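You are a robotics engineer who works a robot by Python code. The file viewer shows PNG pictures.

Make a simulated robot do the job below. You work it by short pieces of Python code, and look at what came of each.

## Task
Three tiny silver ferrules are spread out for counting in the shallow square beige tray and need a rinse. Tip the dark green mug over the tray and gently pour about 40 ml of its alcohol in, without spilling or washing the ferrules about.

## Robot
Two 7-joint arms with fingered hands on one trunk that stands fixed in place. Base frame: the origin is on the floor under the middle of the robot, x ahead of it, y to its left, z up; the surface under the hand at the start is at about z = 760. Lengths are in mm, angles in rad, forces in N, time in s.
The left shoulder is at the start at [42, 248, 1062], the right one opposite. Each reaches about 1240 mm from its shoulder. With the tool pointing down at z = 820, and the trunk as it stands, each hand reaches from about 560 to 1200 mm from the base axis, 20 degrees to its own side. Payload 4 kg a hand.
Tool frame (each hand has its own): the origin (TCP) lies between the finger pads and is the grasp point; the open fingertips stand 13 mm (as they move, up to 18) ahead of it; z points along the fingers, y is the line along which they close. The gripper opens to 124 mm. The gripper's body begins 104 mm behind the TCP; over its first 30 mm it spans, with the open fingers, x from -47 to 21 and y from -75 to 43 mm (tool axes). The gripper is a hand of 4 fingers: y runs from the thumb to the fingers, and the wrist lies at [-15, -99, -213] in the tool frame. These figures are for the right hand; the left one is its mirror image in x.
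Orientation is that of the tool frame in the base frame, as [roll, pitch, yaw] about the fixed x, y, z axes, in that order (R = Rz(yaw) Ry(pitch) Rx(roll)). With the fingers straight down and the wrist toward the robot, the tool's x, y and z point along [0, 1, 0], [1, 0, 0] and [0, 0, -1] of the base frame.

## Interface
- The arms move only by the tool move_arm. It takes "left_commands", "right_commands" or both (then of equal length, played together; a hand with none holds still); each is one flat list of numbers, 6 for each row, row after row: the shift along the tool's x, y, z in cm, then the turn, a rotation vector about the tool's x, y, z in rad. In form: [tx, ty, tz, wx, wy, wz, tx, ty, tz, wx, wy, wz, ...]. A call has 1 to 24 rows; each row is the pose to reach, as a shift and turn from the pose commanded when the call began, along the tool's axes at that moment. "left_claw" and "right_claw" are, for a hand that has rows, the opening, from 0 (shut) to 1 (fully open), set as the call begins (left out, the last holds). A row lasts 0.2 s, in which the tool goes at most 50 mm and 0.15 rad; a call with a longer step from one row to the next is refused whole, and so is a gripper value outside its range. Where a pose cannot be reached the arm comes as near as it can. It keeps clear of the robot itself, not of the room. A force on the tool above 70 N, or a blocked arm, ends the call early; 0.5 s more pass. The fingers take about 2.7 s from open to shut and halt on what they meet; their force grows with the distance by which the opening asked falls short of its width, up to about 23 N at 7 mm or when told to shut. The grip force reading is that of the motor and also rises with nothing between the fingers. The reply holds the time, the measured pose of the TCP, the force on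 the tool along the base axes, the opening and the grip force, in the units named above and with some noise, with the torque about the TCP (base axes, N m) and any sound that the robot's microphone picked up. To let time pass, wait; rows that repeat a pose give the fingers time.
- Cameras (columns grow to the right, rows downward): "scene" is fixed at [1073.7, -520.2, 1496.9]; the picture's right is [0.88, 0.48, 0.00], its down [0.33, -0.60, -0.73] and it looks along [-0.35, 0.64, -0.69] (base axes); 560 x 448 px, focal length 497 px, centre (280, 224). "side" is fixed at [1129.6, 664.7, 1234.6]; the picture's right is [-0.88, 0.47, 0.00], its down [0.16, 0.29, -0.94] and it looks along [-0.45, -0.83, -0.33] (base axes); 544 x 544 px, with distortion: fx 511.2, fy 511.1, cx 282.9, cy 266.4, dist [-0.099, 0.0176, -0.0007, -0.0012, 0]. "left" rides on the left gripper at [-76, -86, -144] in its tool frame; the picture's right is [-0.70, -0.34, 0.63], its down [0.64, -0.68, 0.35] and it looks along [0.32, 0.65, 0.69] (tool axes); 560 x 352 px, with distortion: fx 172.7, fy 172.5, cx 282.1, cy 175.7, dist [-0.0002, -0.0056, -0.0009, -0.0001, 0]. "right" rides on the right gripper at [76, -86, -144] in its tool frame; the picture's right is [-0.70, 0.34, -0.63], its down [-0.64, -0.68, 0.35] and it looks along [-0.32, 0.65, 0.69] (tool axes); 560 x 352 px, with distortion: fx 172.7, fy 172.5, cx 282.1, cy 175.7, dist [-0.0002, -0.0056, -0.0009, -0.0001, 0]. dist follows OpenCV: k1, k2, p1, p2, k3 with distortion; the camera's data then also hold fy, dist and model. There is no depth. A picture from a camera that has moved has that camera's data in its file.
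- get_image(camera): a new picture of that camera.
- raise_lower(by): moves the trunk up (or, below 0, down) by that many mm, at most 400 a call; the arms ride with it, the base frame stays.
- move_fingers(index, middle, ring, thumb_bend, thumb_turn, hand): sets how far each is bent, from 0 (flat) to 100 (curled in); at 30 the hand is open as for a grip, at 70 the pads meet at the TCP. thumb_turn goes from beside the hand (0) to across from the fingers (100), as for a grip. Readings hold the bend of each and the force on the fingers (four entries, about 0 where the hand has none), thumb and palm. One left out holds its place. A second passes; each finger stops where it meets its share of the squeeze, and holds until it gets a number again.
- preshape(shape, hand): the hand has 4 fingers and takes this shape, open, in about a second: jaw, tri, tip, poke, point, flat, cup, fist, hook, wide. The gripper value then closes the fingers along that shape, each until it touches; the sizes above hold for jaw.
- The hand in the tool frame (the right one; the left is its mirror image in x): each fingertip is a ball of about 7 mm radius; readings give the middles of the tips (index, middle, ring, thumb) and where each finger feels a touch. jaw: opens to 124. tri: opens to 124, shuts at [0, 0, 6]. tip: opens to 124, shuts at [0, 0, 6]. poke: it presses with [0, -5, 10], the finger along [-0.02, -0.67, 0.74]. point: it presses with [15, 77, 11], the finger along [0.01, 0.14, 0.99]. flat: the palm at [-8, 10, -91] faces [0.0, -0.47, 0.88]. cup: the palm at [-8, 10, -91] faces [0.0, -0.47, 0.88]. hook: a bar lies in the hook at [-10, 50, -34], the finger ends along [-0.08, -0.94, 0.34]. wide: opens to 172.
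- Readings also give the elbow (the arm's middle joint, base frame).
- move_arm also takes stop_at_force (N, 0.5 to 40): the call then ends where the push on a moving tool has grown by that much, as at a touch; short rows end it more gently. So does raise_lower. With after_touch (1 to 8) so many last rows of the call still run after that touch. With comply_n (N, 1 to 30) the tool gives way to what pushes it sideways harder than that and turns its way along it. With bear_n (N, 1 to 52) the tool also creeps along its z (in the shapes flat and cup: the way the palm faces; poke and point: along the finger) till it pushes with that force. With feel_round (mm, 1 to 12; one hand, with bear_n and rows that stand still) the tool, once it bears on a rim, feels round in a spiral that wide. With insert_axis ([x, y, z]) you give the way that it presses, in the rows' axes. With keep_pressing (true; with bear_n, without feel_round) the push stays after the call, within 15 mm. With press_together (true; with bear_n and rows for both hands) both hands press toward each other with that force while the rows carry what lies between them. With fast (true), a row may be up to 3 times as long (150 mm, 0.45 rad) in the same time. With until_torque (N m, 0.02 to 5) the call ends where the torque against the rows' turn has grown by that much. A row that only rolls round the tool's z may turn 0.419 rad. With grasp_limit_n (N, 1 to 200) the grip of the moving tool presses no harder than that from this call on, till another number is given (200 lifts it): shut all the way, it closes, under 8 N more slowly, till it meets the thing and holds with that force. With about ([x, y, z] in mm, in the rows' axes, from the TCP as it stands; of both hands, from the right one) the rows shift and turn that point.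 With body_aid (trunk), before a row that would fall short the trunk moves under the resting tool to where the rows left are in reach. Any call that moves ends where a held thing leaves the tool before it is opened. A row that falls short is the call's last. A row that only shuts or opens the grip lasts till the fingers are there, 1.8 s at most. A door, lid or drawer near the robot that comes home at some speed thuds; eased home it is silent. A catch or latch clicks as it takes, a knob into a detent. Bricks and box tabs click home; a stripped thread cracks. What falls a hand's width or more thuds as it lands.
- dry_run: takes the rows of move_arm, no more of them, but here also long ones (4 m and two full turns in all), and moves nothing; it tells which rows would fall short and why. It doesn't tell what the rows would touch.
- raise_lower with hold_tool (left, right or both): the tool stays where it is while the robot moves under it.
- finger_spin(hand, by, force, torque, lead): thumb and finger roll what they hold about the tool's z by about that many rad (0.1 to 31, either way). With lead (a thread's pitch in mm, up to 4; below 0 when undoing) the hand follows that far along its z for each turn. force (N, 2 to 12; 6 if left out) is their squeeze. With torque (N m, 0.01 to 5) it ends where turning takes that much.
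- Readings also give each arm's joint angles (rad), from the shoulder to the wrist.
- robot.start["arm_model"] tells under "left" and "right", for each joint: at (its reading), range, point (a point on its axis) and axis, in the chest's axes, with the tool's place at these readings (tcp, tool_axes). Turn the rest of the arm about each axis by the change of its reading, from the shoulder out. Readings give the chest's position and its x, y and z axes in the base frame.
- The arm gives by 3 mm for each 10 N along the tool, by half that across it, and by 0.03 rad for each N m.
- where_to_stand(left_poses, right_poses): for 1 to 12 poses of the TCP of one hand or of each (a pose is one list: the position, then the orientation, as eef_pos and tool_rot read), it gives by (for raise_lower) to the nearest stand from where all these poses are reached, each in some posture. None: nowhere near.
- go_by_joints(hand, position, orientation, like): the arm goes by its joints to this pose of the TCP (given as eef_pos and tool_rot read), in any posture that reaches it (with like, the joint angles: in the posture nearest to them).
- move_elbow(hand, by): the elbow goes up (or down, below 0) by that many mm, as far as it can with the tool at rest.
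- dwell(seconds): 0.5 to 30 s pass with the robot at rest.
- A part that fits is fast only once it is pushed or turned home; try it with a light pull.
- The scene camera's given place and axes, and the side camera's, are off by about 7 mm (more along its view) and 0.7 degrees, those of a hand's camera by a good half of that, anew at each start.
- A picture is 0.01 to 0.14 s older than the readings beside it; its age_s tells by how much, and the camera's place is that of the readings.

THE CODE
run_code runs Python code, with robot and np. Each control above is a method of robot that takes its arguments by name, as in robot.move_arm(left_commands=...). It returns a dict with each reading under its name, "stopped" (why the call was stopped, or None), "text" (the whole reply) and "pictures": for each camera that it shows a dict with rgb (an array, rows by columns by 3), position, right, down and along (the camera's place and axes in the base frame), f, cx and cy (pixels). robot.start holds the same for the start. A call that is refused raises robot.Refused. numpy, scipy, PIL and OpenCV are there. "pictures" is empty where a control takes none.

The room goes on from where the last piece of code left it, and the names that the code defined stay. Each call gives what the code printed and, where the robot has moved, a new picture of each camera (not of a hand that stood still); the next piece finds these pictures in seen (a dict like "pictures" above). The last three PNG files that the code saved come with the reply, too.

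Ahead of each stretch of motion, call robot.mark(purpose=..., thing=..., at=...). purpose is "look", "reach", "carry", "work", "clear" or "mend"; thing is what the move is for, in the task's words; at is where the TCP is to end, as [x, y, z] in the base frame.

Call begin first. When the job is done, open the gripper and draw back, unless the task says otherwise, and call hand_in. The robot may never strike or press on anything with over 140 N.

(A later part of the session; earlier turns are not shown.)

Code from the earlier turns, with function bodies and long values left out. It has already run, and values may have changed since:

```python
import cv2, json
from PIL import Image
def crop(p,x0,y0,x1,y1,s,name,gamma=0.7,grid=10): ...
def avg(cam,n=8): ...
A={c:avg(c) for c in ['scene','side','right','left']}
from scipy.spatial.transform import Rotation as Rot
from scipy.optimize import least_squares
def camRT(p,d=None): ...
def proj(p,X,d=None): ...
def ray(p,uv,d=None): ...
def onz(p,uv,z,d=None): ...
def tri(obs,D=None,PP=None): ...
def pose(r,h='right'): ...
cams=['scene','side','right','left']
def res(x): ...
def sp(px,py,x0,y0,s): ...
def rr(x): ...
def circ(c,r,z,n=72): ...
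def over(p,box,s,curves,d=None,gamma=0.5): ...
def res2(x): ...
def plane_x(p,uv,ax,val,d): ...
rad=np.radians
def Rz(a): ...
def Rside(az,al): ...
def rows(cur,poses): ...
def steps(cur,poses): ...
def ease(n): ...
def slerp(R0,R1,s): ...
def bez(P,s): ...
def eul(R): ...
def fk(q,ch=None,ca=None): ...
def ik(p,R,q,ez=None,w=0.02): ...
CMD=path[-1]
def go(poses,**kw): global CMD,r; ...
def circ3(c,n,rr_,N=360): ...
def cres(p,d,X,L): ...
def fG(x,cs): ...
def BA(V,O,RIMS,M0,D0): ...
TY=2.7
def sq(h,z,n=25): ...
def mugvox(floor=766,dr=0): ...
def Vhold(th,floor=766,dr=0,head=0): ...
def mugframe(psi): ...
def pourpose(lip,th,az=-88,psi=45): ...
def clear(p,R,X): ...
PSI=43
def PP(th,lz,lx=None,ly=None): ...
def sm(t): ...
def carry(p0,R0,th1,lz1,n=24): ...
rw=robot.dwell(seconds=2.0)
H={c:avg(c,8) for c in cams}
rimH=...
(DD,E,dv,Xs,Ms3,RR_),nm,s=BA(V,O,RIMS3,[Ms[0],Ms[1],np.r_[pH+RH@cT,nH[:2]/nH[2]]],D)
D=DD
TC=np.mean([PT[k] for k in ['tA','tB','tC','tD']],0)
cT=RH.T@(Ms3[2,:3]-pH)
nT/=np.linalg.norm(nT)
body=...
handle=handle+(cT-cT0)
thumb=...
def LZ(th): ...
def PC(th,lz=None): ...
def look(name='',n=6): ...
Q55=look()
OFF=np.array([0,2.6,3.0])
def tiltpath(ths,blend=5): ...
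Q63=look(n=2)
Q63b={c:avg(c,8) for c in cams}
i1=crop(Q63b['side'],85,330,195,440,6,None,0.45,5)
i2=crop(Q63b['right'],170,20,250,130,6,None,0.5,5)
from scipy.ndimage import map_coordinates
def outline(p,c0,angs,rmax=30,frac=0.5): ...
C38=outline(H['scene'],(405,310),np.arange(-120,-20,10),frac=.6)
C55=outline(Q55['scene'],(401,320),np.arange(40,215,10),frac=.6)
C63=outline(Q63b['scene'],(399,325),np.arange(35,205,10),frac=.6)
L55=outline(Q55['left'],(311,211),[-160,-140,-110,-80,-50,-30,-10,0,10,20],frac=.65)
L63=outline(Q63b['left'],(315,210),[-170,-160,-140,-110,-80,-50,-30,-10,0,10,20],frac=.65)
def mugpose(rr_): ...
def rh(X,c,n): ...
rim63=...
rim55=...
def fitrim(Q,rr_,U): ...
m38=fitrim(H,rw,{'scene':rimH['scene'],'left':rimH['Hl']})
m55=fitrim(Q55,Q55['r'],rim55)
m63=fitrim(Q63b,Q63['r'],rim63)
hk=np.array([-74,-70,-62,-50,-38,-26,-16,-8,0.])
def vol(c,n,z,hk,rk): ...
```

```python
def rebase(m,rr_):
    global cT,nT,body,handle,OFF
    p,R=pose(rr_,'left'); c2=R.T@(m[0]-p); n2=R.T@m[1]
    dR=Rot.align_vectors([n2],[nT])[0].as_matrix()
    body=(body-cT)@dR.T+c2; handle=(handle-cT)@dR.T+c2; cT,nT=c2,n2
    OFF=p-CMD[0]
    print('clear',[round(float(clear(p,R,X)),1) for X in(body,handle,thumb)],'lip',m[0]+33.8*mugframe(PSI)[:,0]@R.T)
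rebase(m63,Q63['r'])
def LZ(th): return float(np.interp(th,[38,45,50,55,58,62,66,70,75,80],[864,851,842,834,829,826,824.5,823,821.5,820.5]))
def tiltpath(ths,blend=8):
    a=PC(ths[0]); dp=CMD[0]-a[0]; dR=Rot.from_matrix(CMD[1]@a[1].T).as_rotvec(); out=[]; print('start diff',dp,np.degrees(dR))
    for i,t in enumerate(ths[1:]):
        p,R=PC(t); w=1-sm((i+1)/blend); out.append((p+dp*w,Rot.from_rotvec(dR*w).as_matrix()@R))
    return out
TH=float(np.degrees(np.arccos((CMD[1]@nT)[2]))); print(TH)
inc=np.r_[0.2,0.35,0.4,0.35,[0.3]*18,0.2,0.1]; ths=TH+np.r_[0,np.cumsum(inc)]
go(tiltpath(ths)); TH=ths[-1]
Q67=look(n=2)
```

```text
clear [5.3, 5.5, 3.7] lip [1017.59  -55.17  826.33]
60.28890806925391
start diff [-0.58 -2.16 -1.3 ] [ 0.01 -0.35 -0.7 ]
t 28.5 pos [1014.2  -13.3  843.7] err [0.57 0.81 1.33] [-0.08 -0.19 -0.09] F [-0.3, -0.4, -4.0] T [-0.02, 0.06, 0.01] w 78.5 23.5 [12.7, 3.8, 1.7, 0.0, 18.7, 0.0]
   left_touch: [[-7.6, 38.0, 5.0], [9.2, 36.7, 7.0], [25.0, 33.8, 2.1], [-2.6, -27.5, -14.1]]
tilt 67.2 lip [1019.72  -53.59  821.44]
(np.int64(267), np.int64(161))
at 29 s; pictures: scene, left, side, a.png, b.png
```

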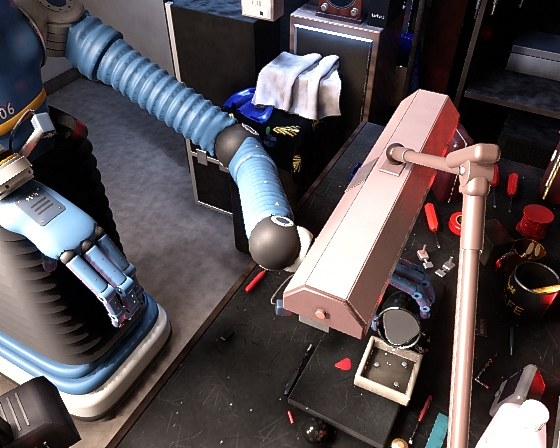

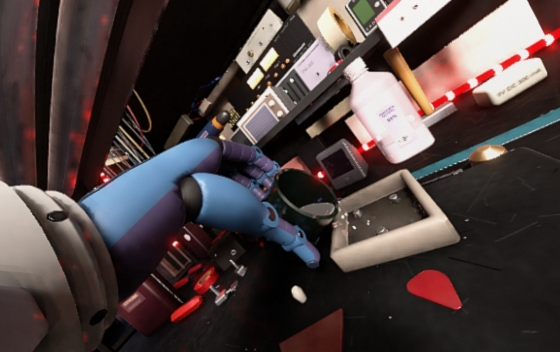

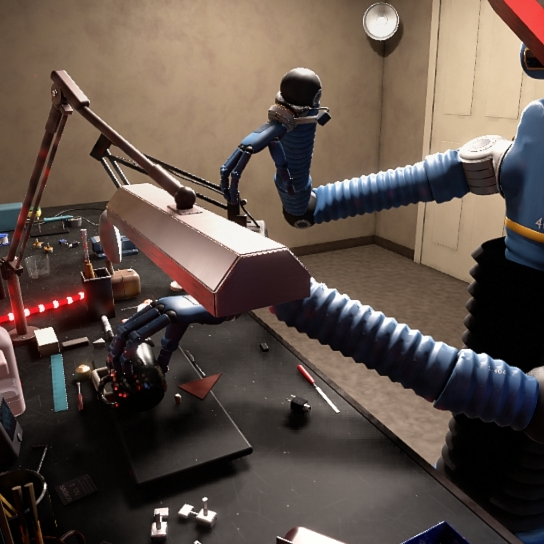

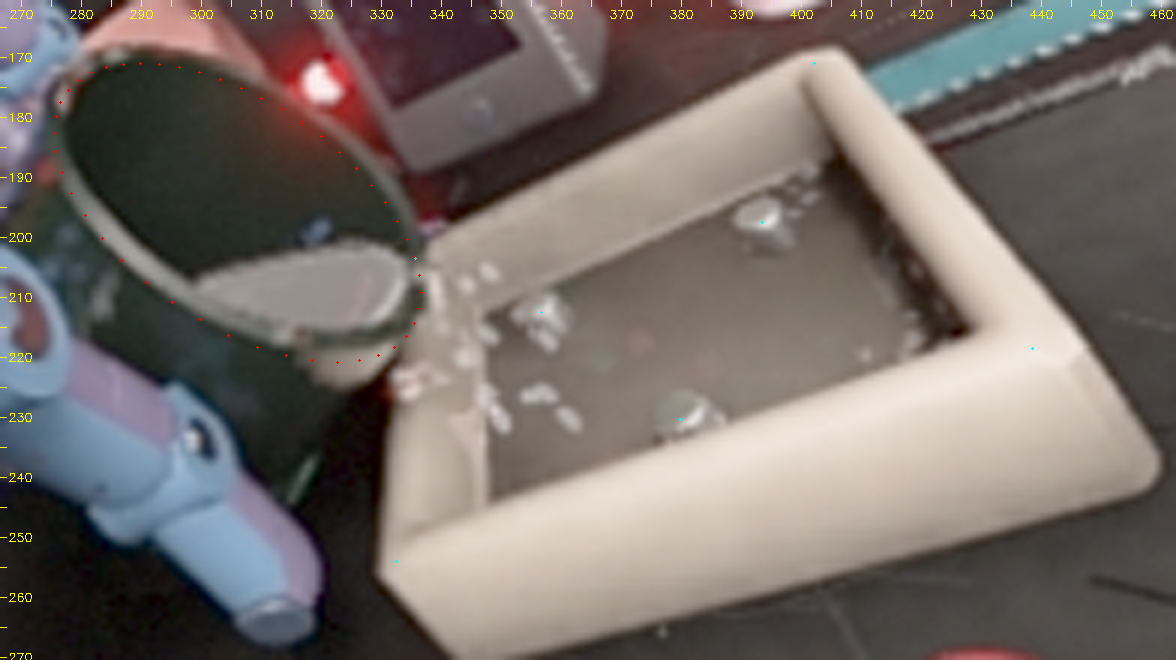

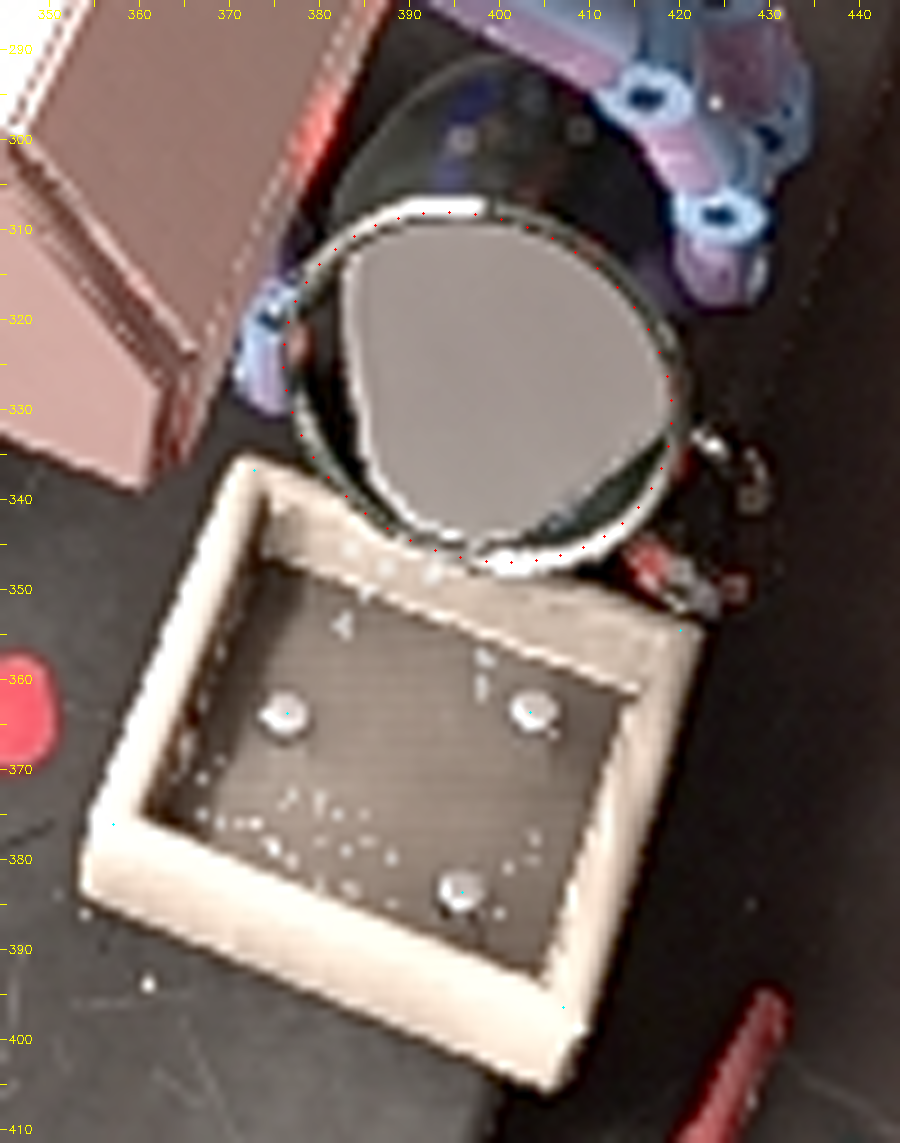

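```python
Q67b={c:avg(c,4) for c in cams}
crop(Q67b['left'],265,160,445,275,6,'a.png',0.7,5)
crop(Q67b['scene'],345,295,435,412,9,'b.png',1.0,5)
i1=crop(Q67b['side'],85,330,195,440,6,None,0.45,5); i2=crop(Q67b['right'],170,20,250,130,6,None,0.5,5)
Image.fromarray(np.hstack([i1,i2])).save('c.png')
rim67={'scene':[sp(a,b,345,285,9) for a,b in [(287,335),(300,285),(345,235),(400,210),(460,205),(530,218),(600,255),(660,320),(680,390),(670,470),(635,525),(580,557),(520,565),(460,558),(390,528),(330,465),(298,405)]],
'left':[sp(a,b,267,161,6) for a,b in [(55,120),(65,78),(105,52),(150,50),(220,67),(300,112),(370,175),(412,245),(418,290),(395,328),(345,343),(290,336),(220,308),(150,262),(92,200)]]}
m67=fitrim(Q67,Q67['r'],rim67)
print([onz(Q67['left'],u,792,D['left']) for u in [(349,229),(356,226),(361,230)]])
```

```text
dc [ 1.47 -0.88  2.07] tilt [67.3 67.2] az -87.3 rms 0.42
[array([1026.15,  -48.06,  792.  ]), array([1026.96,  -56.09,  792.  ]), array([1018.7 ,  -61.24,  792.  ])]
at 35 s; pictures: a.png, b.png, c.png
```

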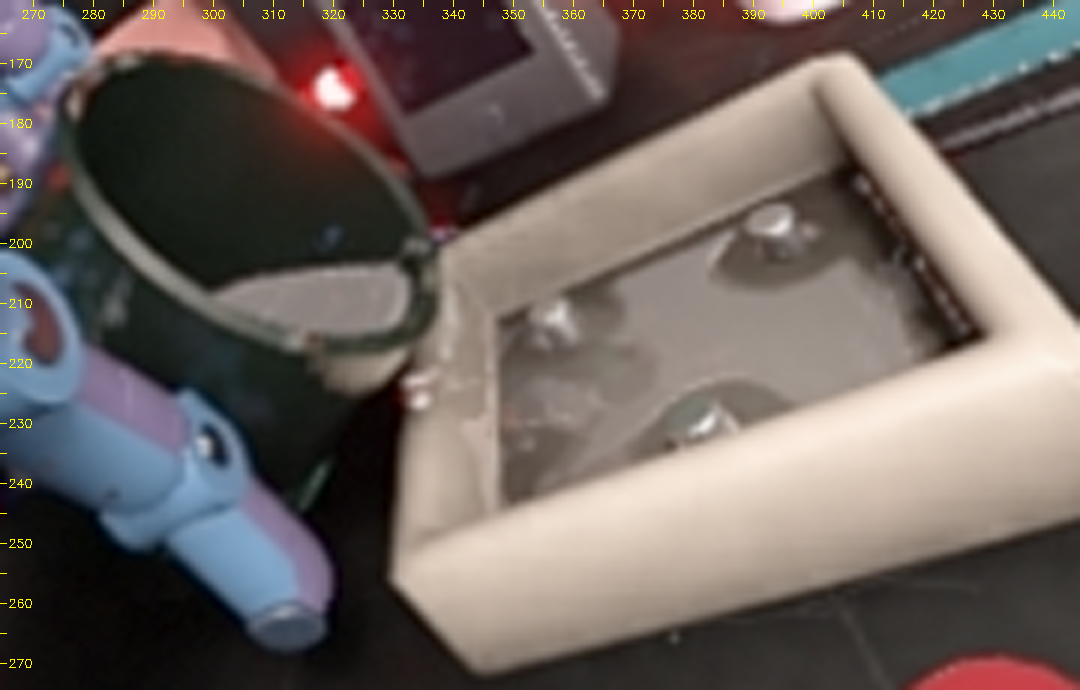

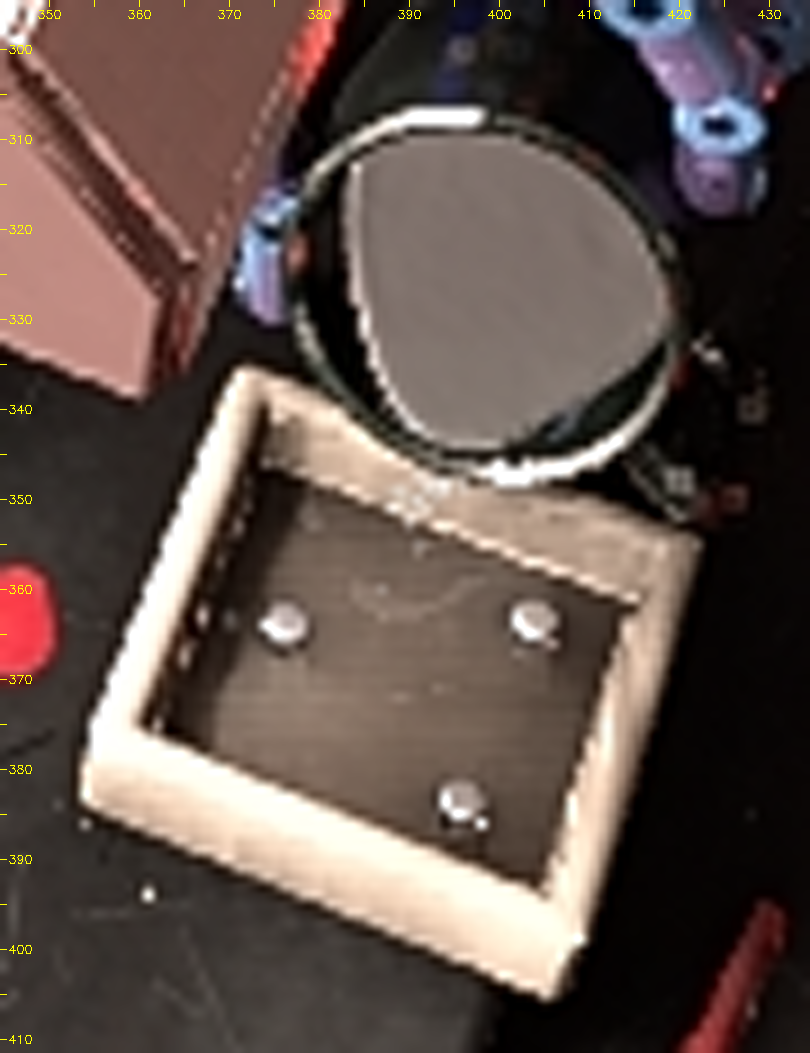

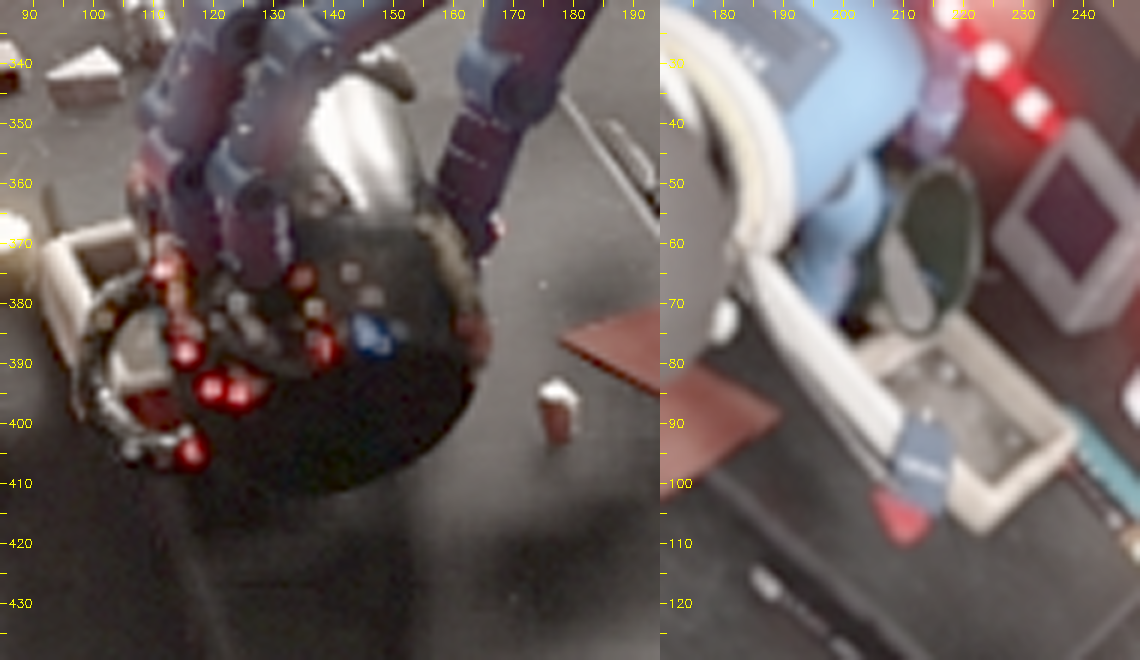

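```python
rk=[25,29.5,33,33.8,33.5,32.6,31.4,31.1,31.8]
def Vh(th,head=0,hk=hk,rk=rk):
    n=np.array([np.sin(rad(th)),0,np.cos(rad(th))]); return vol(np.zeros(3),n,-rk[-1]*n[0]+head,hk,rk)
V0=np.mean([vol(*m63,825.2,hk,rk),vol(*m55,827.7,hk,rk)]); print('V0',vol(*m63,825.2,hk,rk),vol(*m55,827.7,hk,rk))
print([(t,round(float(V0-Vh(t)),1),round(float(V0-Vh(t,.7)),1)) for t in (62,64,67.3,70,73,75,76,77,78,80)])
rebase(m67,Q67['r']); LX,LY=1019.5,-54.5
def LZ(th): return float(np.interp(th,[38,45,50,55,58,62,66,70,75,80],[864,851,843,836,832,828,825,824,823,822]))
TH=float(np.degrees(np.arccos((CMD[1]@nT)[2]))); print(TH)
inc=np.r_[0.15,0.25,[0.34]*20,0.25,0.15]; ths=TH+np.r_[0,np.cumsum(inc)]
go(tiltpath(ths)); TH=ths[-1]
rw2=robot.dwell(seconds=2.5); print(rw2['left_mean force'],rw2['right_mean force'],rw2['t']); r=rw2
Q75=look(n=2)
```

```text
V0 63.16424679089243 63.09832181269771
[(62, -5.5, -8.6), (64, 1.7, -1.3), (67.3, 12.9, 10.0), (70, 21.4, 18.7), (73, 30.1, 27.6), (75, 35.5, 33.1), (76, 38.1, 35.8), (77, 40.6, 38.3), (78, 42.9, 40.8), (80, 47.4, 45.4)]
clear [9.5, 8.9, 6.1] lip [1021.33  -54.41  823.49]
67.38499117525669
start diff [ 1.39 -0.04 -1.4 ] [-0.01  0.27  0.76]
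t 42.5 pos [1012.2  -14.4  848.4] err [-0.15  2.73  0.97] [0.03 0.13 0.14] F [0.9, 1.0, -2.6] T [-0.04, 0.04, -0.03] w 78.5 23.1 [13.0, 3.8, 1.1, 0.1, 18.3, 0.0]
   left_touch: [[-8.0, 38.5, 5.4], [8.8, 36.9, 6.6], [25.9, 34.0, 2.1], [-2.3, -27.6, -14.1]]
[-0.1, 0.08, -3.24] [-0.19, -0.03, -0.03] 45.1
tilt 74.99 lip [1018.92  -52.4   822.62]
(np.int64(268), np.int64(151))
at 46 s; pictures: scene, left, side, a.png, b.png
```

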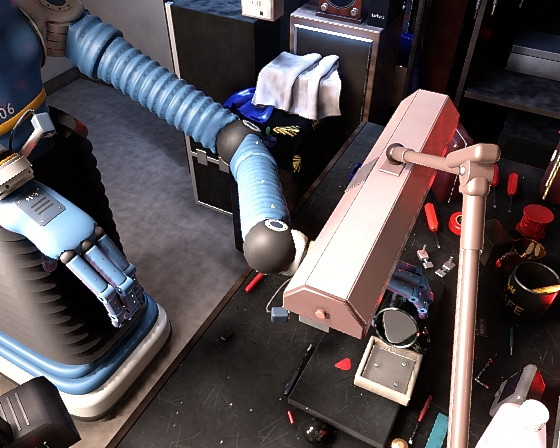

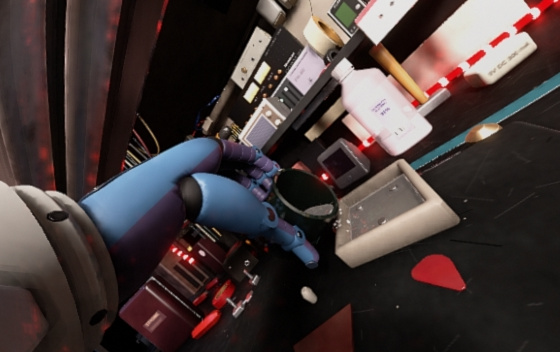

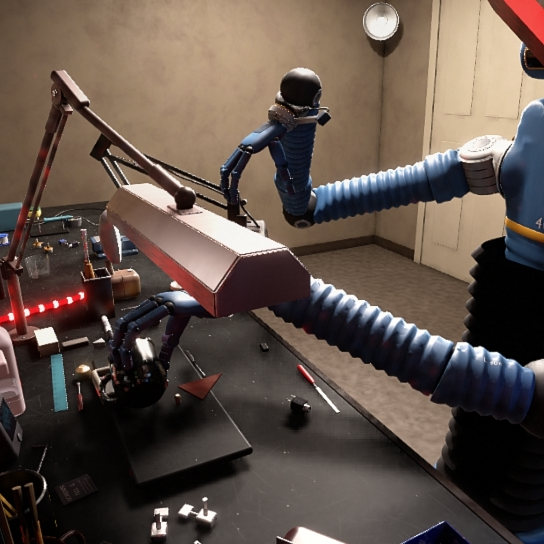

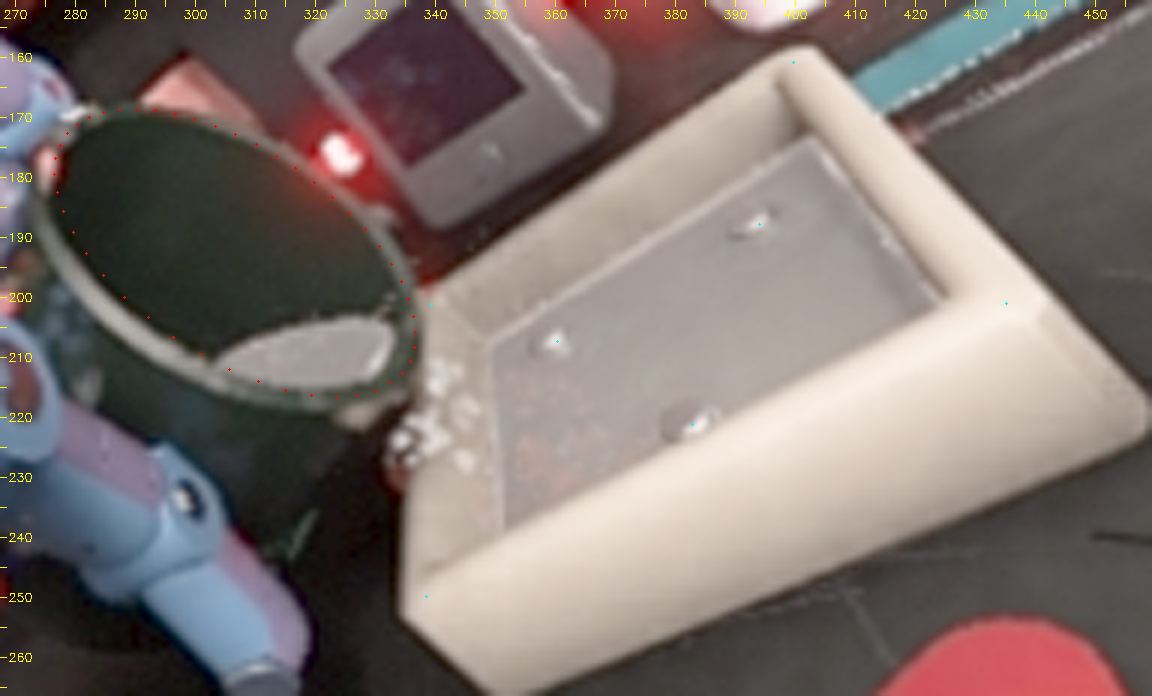

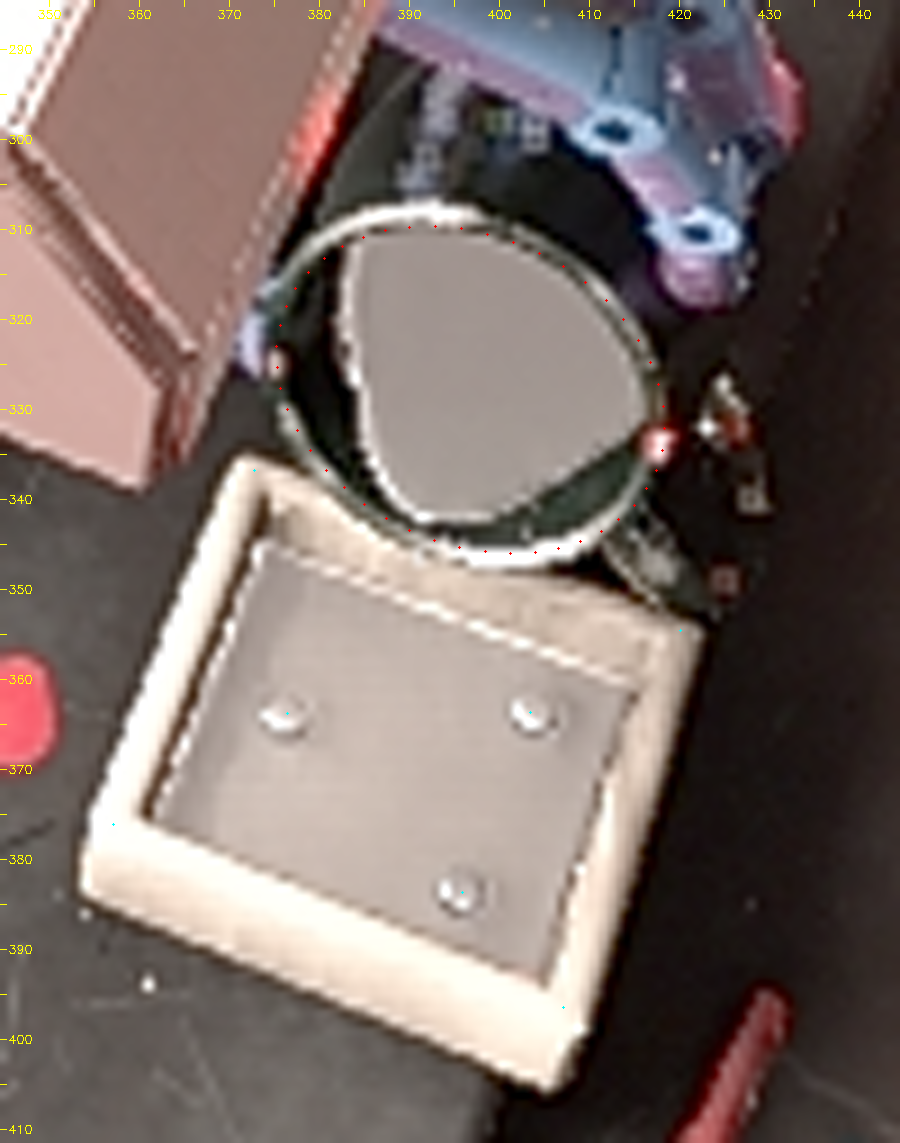

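```python
i1=crop(Q75['left'],310,190,370,255,9,None,0.7,5); i2=crop(Q67b['left'],310,190,370,255,9,None,0.7,5)
Image.fromarray(np.hstack([i1,i2])).save('a.png')
rim75={'scene':[sp(a,b,345,285,9) for a,b in [(266,335),(280,280),(320,238),(370,215),(430,210),(500,225),(570,262),(630,325),(660,395),(657,460),(625,520),(570,552),(510,560),(450,552),(380,523),(315,465),(278,400)]],
'left':[sp(a,b,268,151,6) for a,b in [(42,200),(48,155),(80,120),(130,106),(200,117),(280,155),(350,210),(400,275),(415,335),(400,380),(350,402),(290,402),(220,380),(140,332),(75,270)]]}
m75=fitrim(Q75,Q75['r'],rim75)
Rt=Rz(TY)
def onwall(p,uv,d,axis,val):
    C,v=ray(p,uv,d); Cl=Rt.T@(C-np.r_[TC[:2],0]); vl=Rt.T@v; return Cl+vl*(val-Cl[axis])/vl[axis]
# far wall (tray +x) line in the hand camera: dry floor edge and liquid edge
dry=[sp(a,b,267,159,6) for a,b in [(470,328),(600,285),(700,252),(810,215)]]
wet=[sp(a,b,268,151,6) for a,b in [(500,341),(600,277),(700,212),(805,143)]]
for hw in (34.5,35.5,36.5):
    print(hw,'dry',[onwall(Q63['left'],u,D['left'],0,hw)[2].round(1) for u in dry],'wet',[onwall(Q75['left'],u,D['left'],0,hw)[2].round(1) for u in wet])
for z in (789,791,793,795,797):
    print(z,'wet corners',[(Rt.T@(onz(Q75['scene'],sp(a,b,345,285,9),z,D['scene'])-np.r_[TC[:2],0]))[:2] for a,b in [(262,540),(638,684),(548,985)]],[(Rt.T@(onz(Q75['left'],sp(a,b,268,151,6),z,D['left'])-np.r_[TC[:2],0]))[:2] for a,b in [(490,347),(812,137)]],
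      'dry',[(Rt.T@(onz(Q63['scene'],sp(a,b,345,285,9),z,D['scene'])-np.r_[TC[:2],0]))[:2] for a,b in [(638,698)]],[(Rt.T@(onz(Q63['left'],sp(a,b,267,159,6),z,D['left'])-np.r_[TC[:2],0]))[:2] for a,b in [(460,332),(820,213)]])
```

```text
dc [-1.68  0.11  0.81] tilt [72.49 74.99] az -90.7 rms 0.44
34.5 dry [np.float64(790.9), np.float64(791.1), np.float64(791.2), np.float64(791.5)] wet [np.float64(792.2), np.float64(792.5), np.float64(792.9), np.float64(793.4)]
35.5 dry [np.float64(790.2), np.float64(790.5), np.float64(790.6), np.float64(790.8)] wet [np.float64(791.7), np.float64(792.0), np.float64(792.4), np.float64(792.9)]
36.5 dry [np.float64(789.6), np.float64(789.8), np.float64(789.9), np.float64(790.2)] wet [np.float64(791.2), np.float64(791.5), np.float64(791.9), np.float64(792.4)]
789 wet corners [array([-35.03,  36.61]), array([36. , 36.8]), array([ 36.6, -27.8])] [array([40.61, 38.22]), array([ 43.34, -33.59])] dry [array([36.71, 33.96])] [array([37.13, 35.7 ]), array([ 37.98, -33.81])]
791 wet corners [array([-34.87,  35.24]), array([35.96, 35.43]), array([ 36.57, -28.99])] [array([36.88, 36.67]), array([ 39.56, -33.79])] dry [array([36.68, 32.6 ])] [array([34.02, 34.72]), array([ 34.86, -33.68])]
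793 wet corners [array([-34.71,  33.87]), array([35.93, 34.06]), array([ 36.53, -30.18])] [array([33.15, 35.12]), array([ 35.78, -34.  ])] dry [array([36.64, 31.24])] [array([30.91, 33.74]), array([ 31.73, -33.56])]
795 wet corners [array([-34.55,  32.5 ]), array([35.89, 32.69]), array([ 36.49, -31.37])] [array([29.41, 33.58]), array([ 31.99, -34.21])] dry [array([36.6 , 29.88])] [array([27.81, 32.76]), array([ 28.61, -33.43])]
797 wet corners [array([-34.39,  31.14]), array([35.85, 31.33]), array([ 36.45, -32.56])] [array([25.68, 32.03]), array([ 28.21, -34.41])] dry [array([36.56, 28.52])] [array([24.7 , 31.77]), array([ 25.49, -33.3 ])]
at 46 s; pictures: a.png
```

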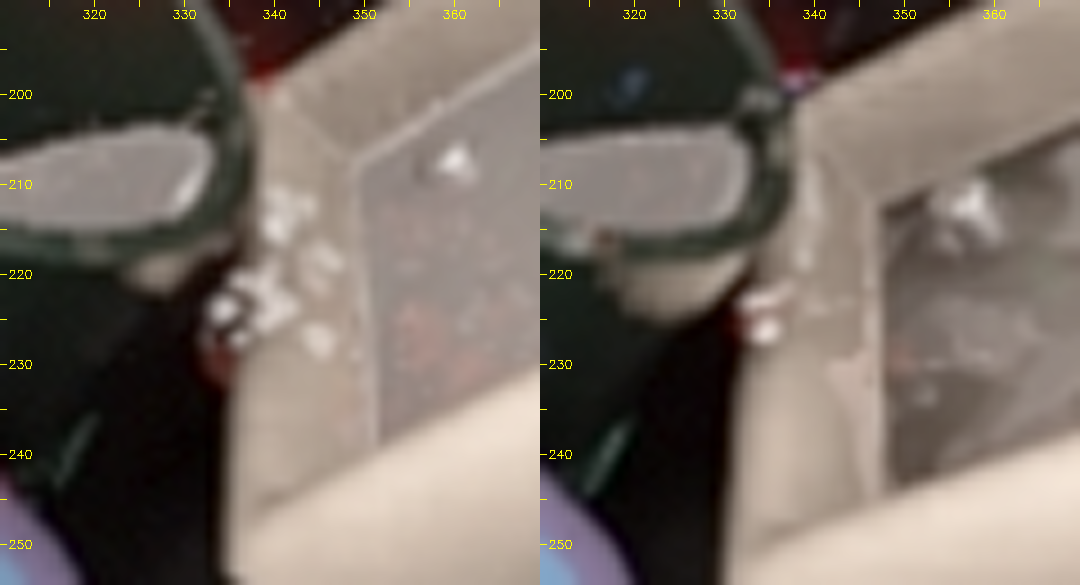

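```python
Q75b={c:avg(c,8) for c in cams}
crop(Q75b['left'],270,150,470,320,5.5,'a.png',0.4,10)
i1=crop(Q75b['side'],85,340,205,450,5,None,0.4,5); i2=crop(Q63b['side'],85,340,205,450,5,None,0.4,5)
i3=crop(Q75b['right'],170,30,290,140,5,None,0.45,5); i4=crop(Q63b['right'],170,30,290,140,5,None,0.45,5)
Image.fromarray(np.vstack([np.hstack([i1,i2]),np.hstack([i3,i4])])).save('b.png')
crop(Q75b['scene'],345,315,440,412,10,'c.png',0.8,5)
print(onz(Q67b['scene'],(390,355),791,D['scene']))
for Q_ in (Q67b,Q75): print([plane_x(Q_['left'],u,0,1018,D['left']) for u in [(334,224),(333,229),(340,222),(345,227)]])
```

```text
[1021.2  -51.6  791. ]
[array([1018.  ,  -42.48,  809.38]), array([1018.  ,  -37.76,  804.33]), array([1018.  ,  -49.25,  809.03]), array([1018.  ,  -50.05,  801.69])]
[array([1018.  ,  -36.13,  808.51]), array([1018.  ,  -30.63,  804.01]), array([1018.  ,  -42.95,  807.18]), array([1018.  ,  -42.73,  799.54])]
at 49 s; pictures: a.png, b.png, c.png
```

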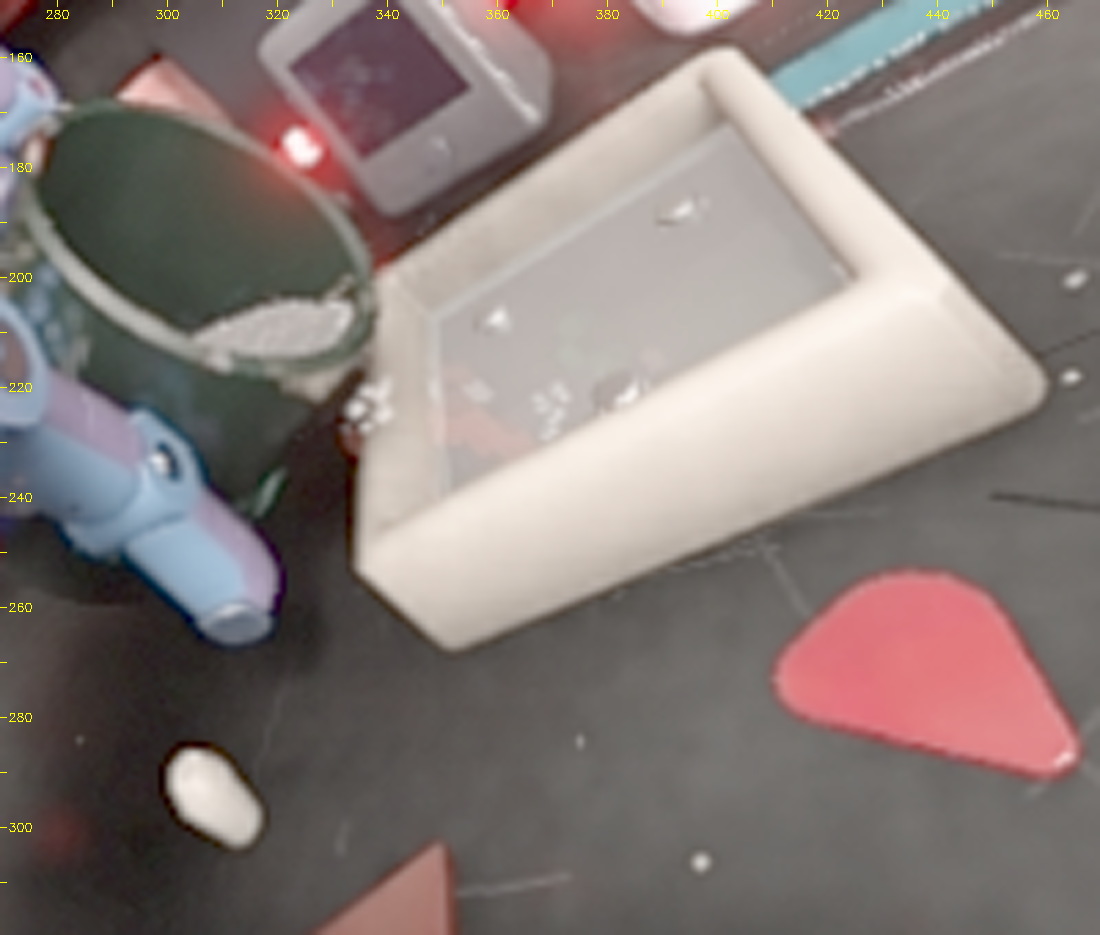

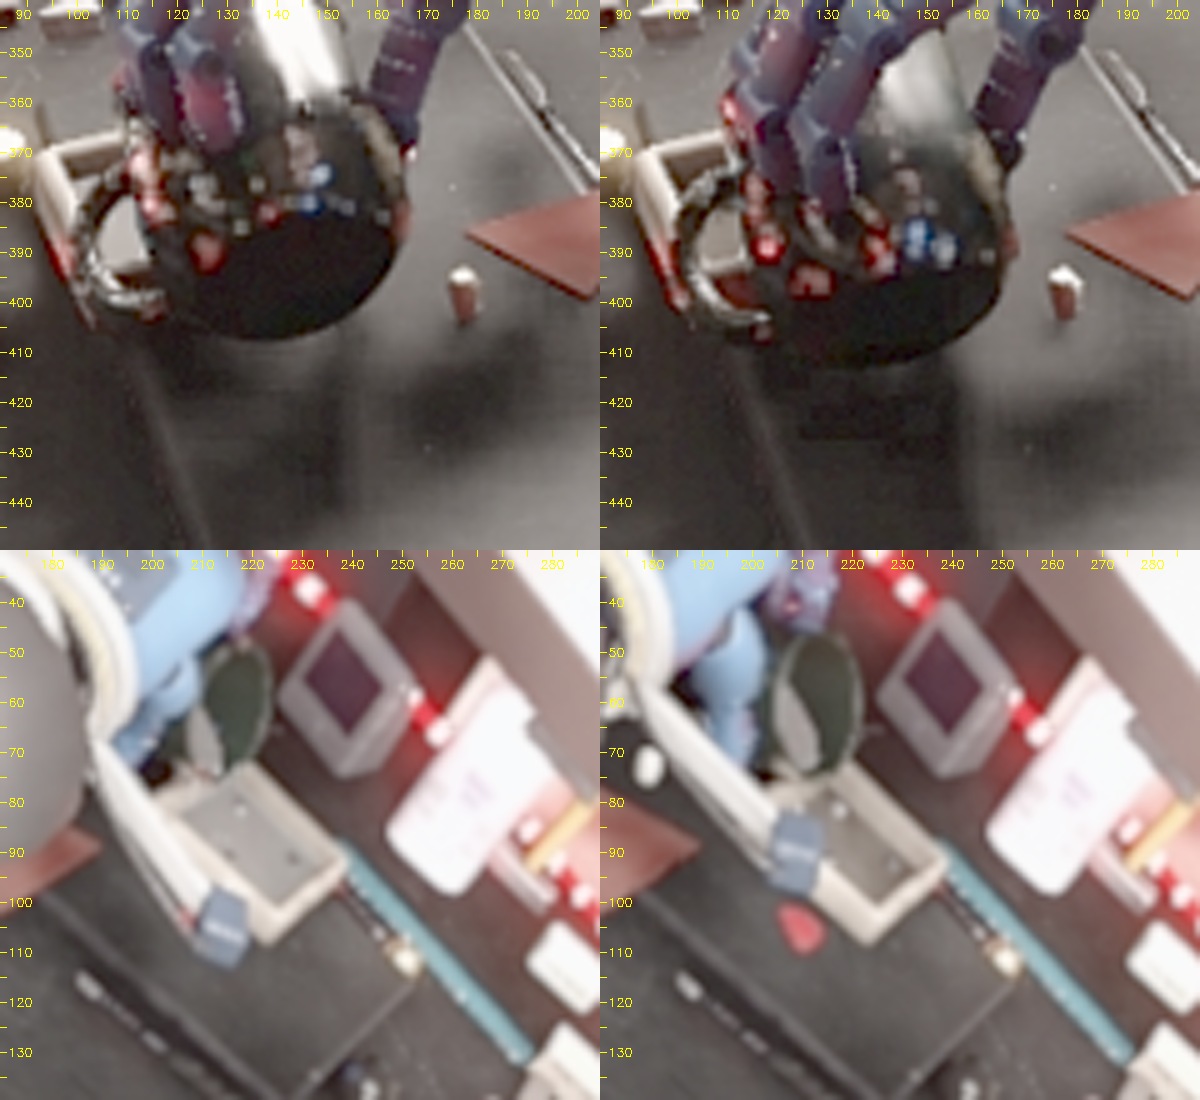

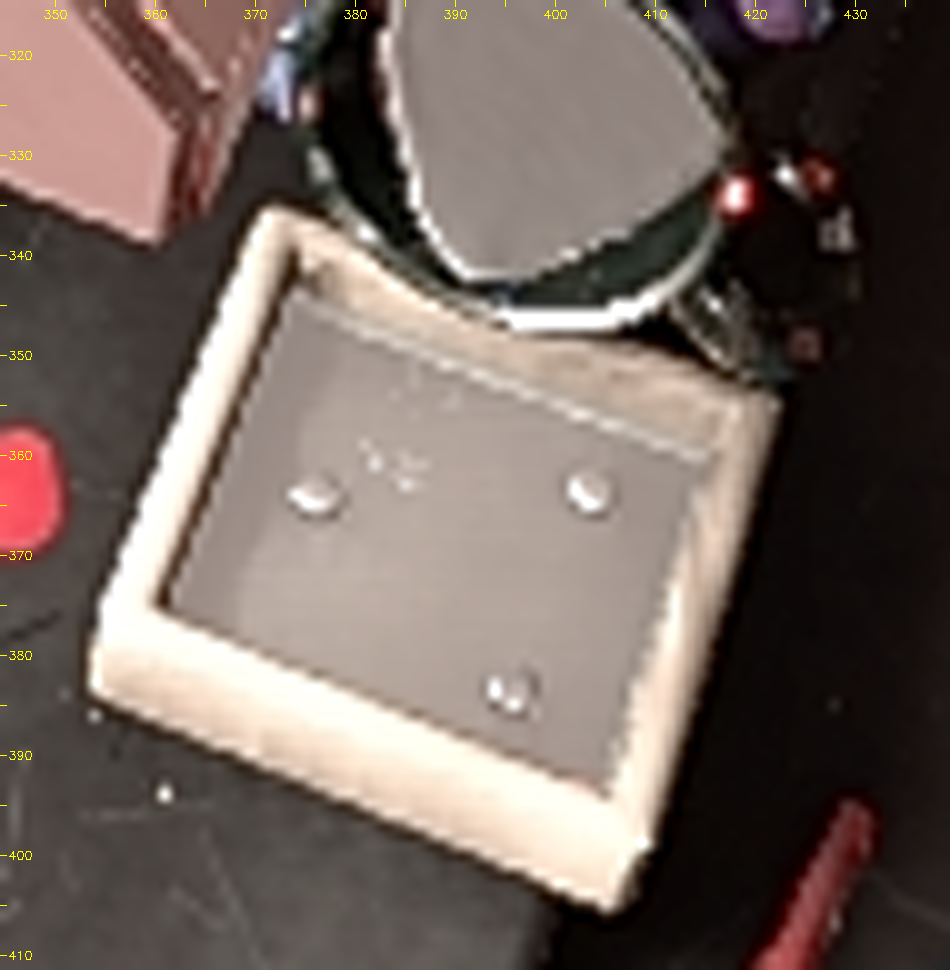

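```python
import matplotlib; matplotlib.use('Agg'); import matplotlib.pyplot as plt
def wallprof(p,d,wall,ts,zs=np.arange(782,808,.2),hw0=34.7,sl=0.1):
    g=p['rgb'].mean(2); out=[]
    for z in zs:
        hw=hw0+sl*(z-790)
        L={'+y':np.c_[ts,ts*0+hw],'-y':np.c_[ts,ts*0-hw],'+x':np.c_[ts*0+hw,ts],'-x':np.c_[ts*0-hw,ts]}[wall]
        X=np.c_[L@Rt[:2,:2].T+TC[:2],np.full(len(ts),z)]; u=proj(p,X,d); out.append(map_coordinates(g,[u[:,1],u[:,0]],order=1).mean())
    return zs,np.array(out)
def plotlev(sets):
    fig,ax=plt.subplots(2,2,figsize=(13,10))
    for nme,Q_ in sets:
        for a,(cam,wall,ts) in zip(ax.ravel(),[('scene','+y',np.linspace(-25,28,60)),('left','+x',np.linspace(-28,28,60)),('side','-y',np.linspace(-5,30,60)),('right','+x',np.linspace(-28,20,60))]):
            if cam in Q_: a.plot(*wallprof(Q_[cam],D[cam],wall,ts),label=nme); a.set_title(cam+wall); a.grid(True); a.legend(); a.set_xticks(range(782,808,2))
    plt.tight_layout(); plt.savefig('a.png',dpi=80); plt.close()
plotlev([('38',H),('63',Q63b),('67b',Q67b),('75',Q75),('75b',Q75b)])
crop(Q75b['left'],268,160,345,230,13,'b.png',0.45,5)
crop(Q75b['scene'],368,298,428,355,16,'c.png',0.5,5)
```

```text
Traceback (most recent call last):
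  File "code35", line 2, in <module>
    import matplotlib; matplotlib.use('Agg'); import matplotlib.pyplot as plt
    ^^^^^^^^^^^^^^^^^
ModuleNotFoundError: No module named 'matplotlib'
at 49 s; pictures: none, as the robot has not moved
```

```python
def wallprof(p,d,wall,ts,zs=np.arange(782,808,.2),hw0=34.7,sl=0.1):
    g=p['rgb'].mean(2); out=[]
    for z in zs:
        hw=hw0+sl*(z-790)
        L={'+y':np.c_[ts,ts*0+hw],'-y':np.c_[ts,ts*0-hw],'+x':np.c_[ts*0+hw,ts],'-x':np.c_[ts*0-hw,ts]}[wall]
        X=np.c_[L@Rt[:2,:2].T+TC[:2],np.full(len(ts),z)]; u=proj(p,X,d); out.append(map_coordinates(g,[u[:,1],u[:,0]],order=1).mean())
    return zs,np.array(out)
cols=[(0,0,0),(0,0,255),(0,160,0),(255,140,0),(255,0,0),(200,0,200)]
def plotlev(sets,panels=[('scene','+y',np.linspace(-25,28,60)),('left','+x',np.linspace(-28,28,60))]):
    ims=[]
    for cam,wall,ts in panels:
        im=np.full((520,1060,3),255,np.uint8)
        for z in range(782,808): 
            cv2.line(im,(10+(z-782)*40,0),(10+(z-782)*40,500),(220,220,220),1); cv2.putText(im,str(z),((z-782)*40,515),0,0.4,(0,0,0),1)
        for i,(nme,Q_) in enumerate(sets):
            zs,v=wallprof(Q_[cam],D[cam],wall,ts); cv2.polylines(im,[np.c_[10+(zs-782)*40,500-v*1.9].astype(np.int32)],False,cols[i],2); cv2.putText(im,cam+' '+nme,(20,20+18*i),0,0.5,cols[i],1)
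        ims.append(im)
    Image.fromarray(np.vstack(ims)).save('a.png')
plotlev([('38',H),('63',Q63b),('67b',Q67b),('75',Q75),('75b',Q75b)])
crop(Q75b['left'],268,160,345,230,13,'b.png',0.45,5)
crop(Q75b['scene'],368,298,428,355,16,'c.png',0.5,5)
```

```text
at 49 s; pictures: a.png, b.png, c.png
```

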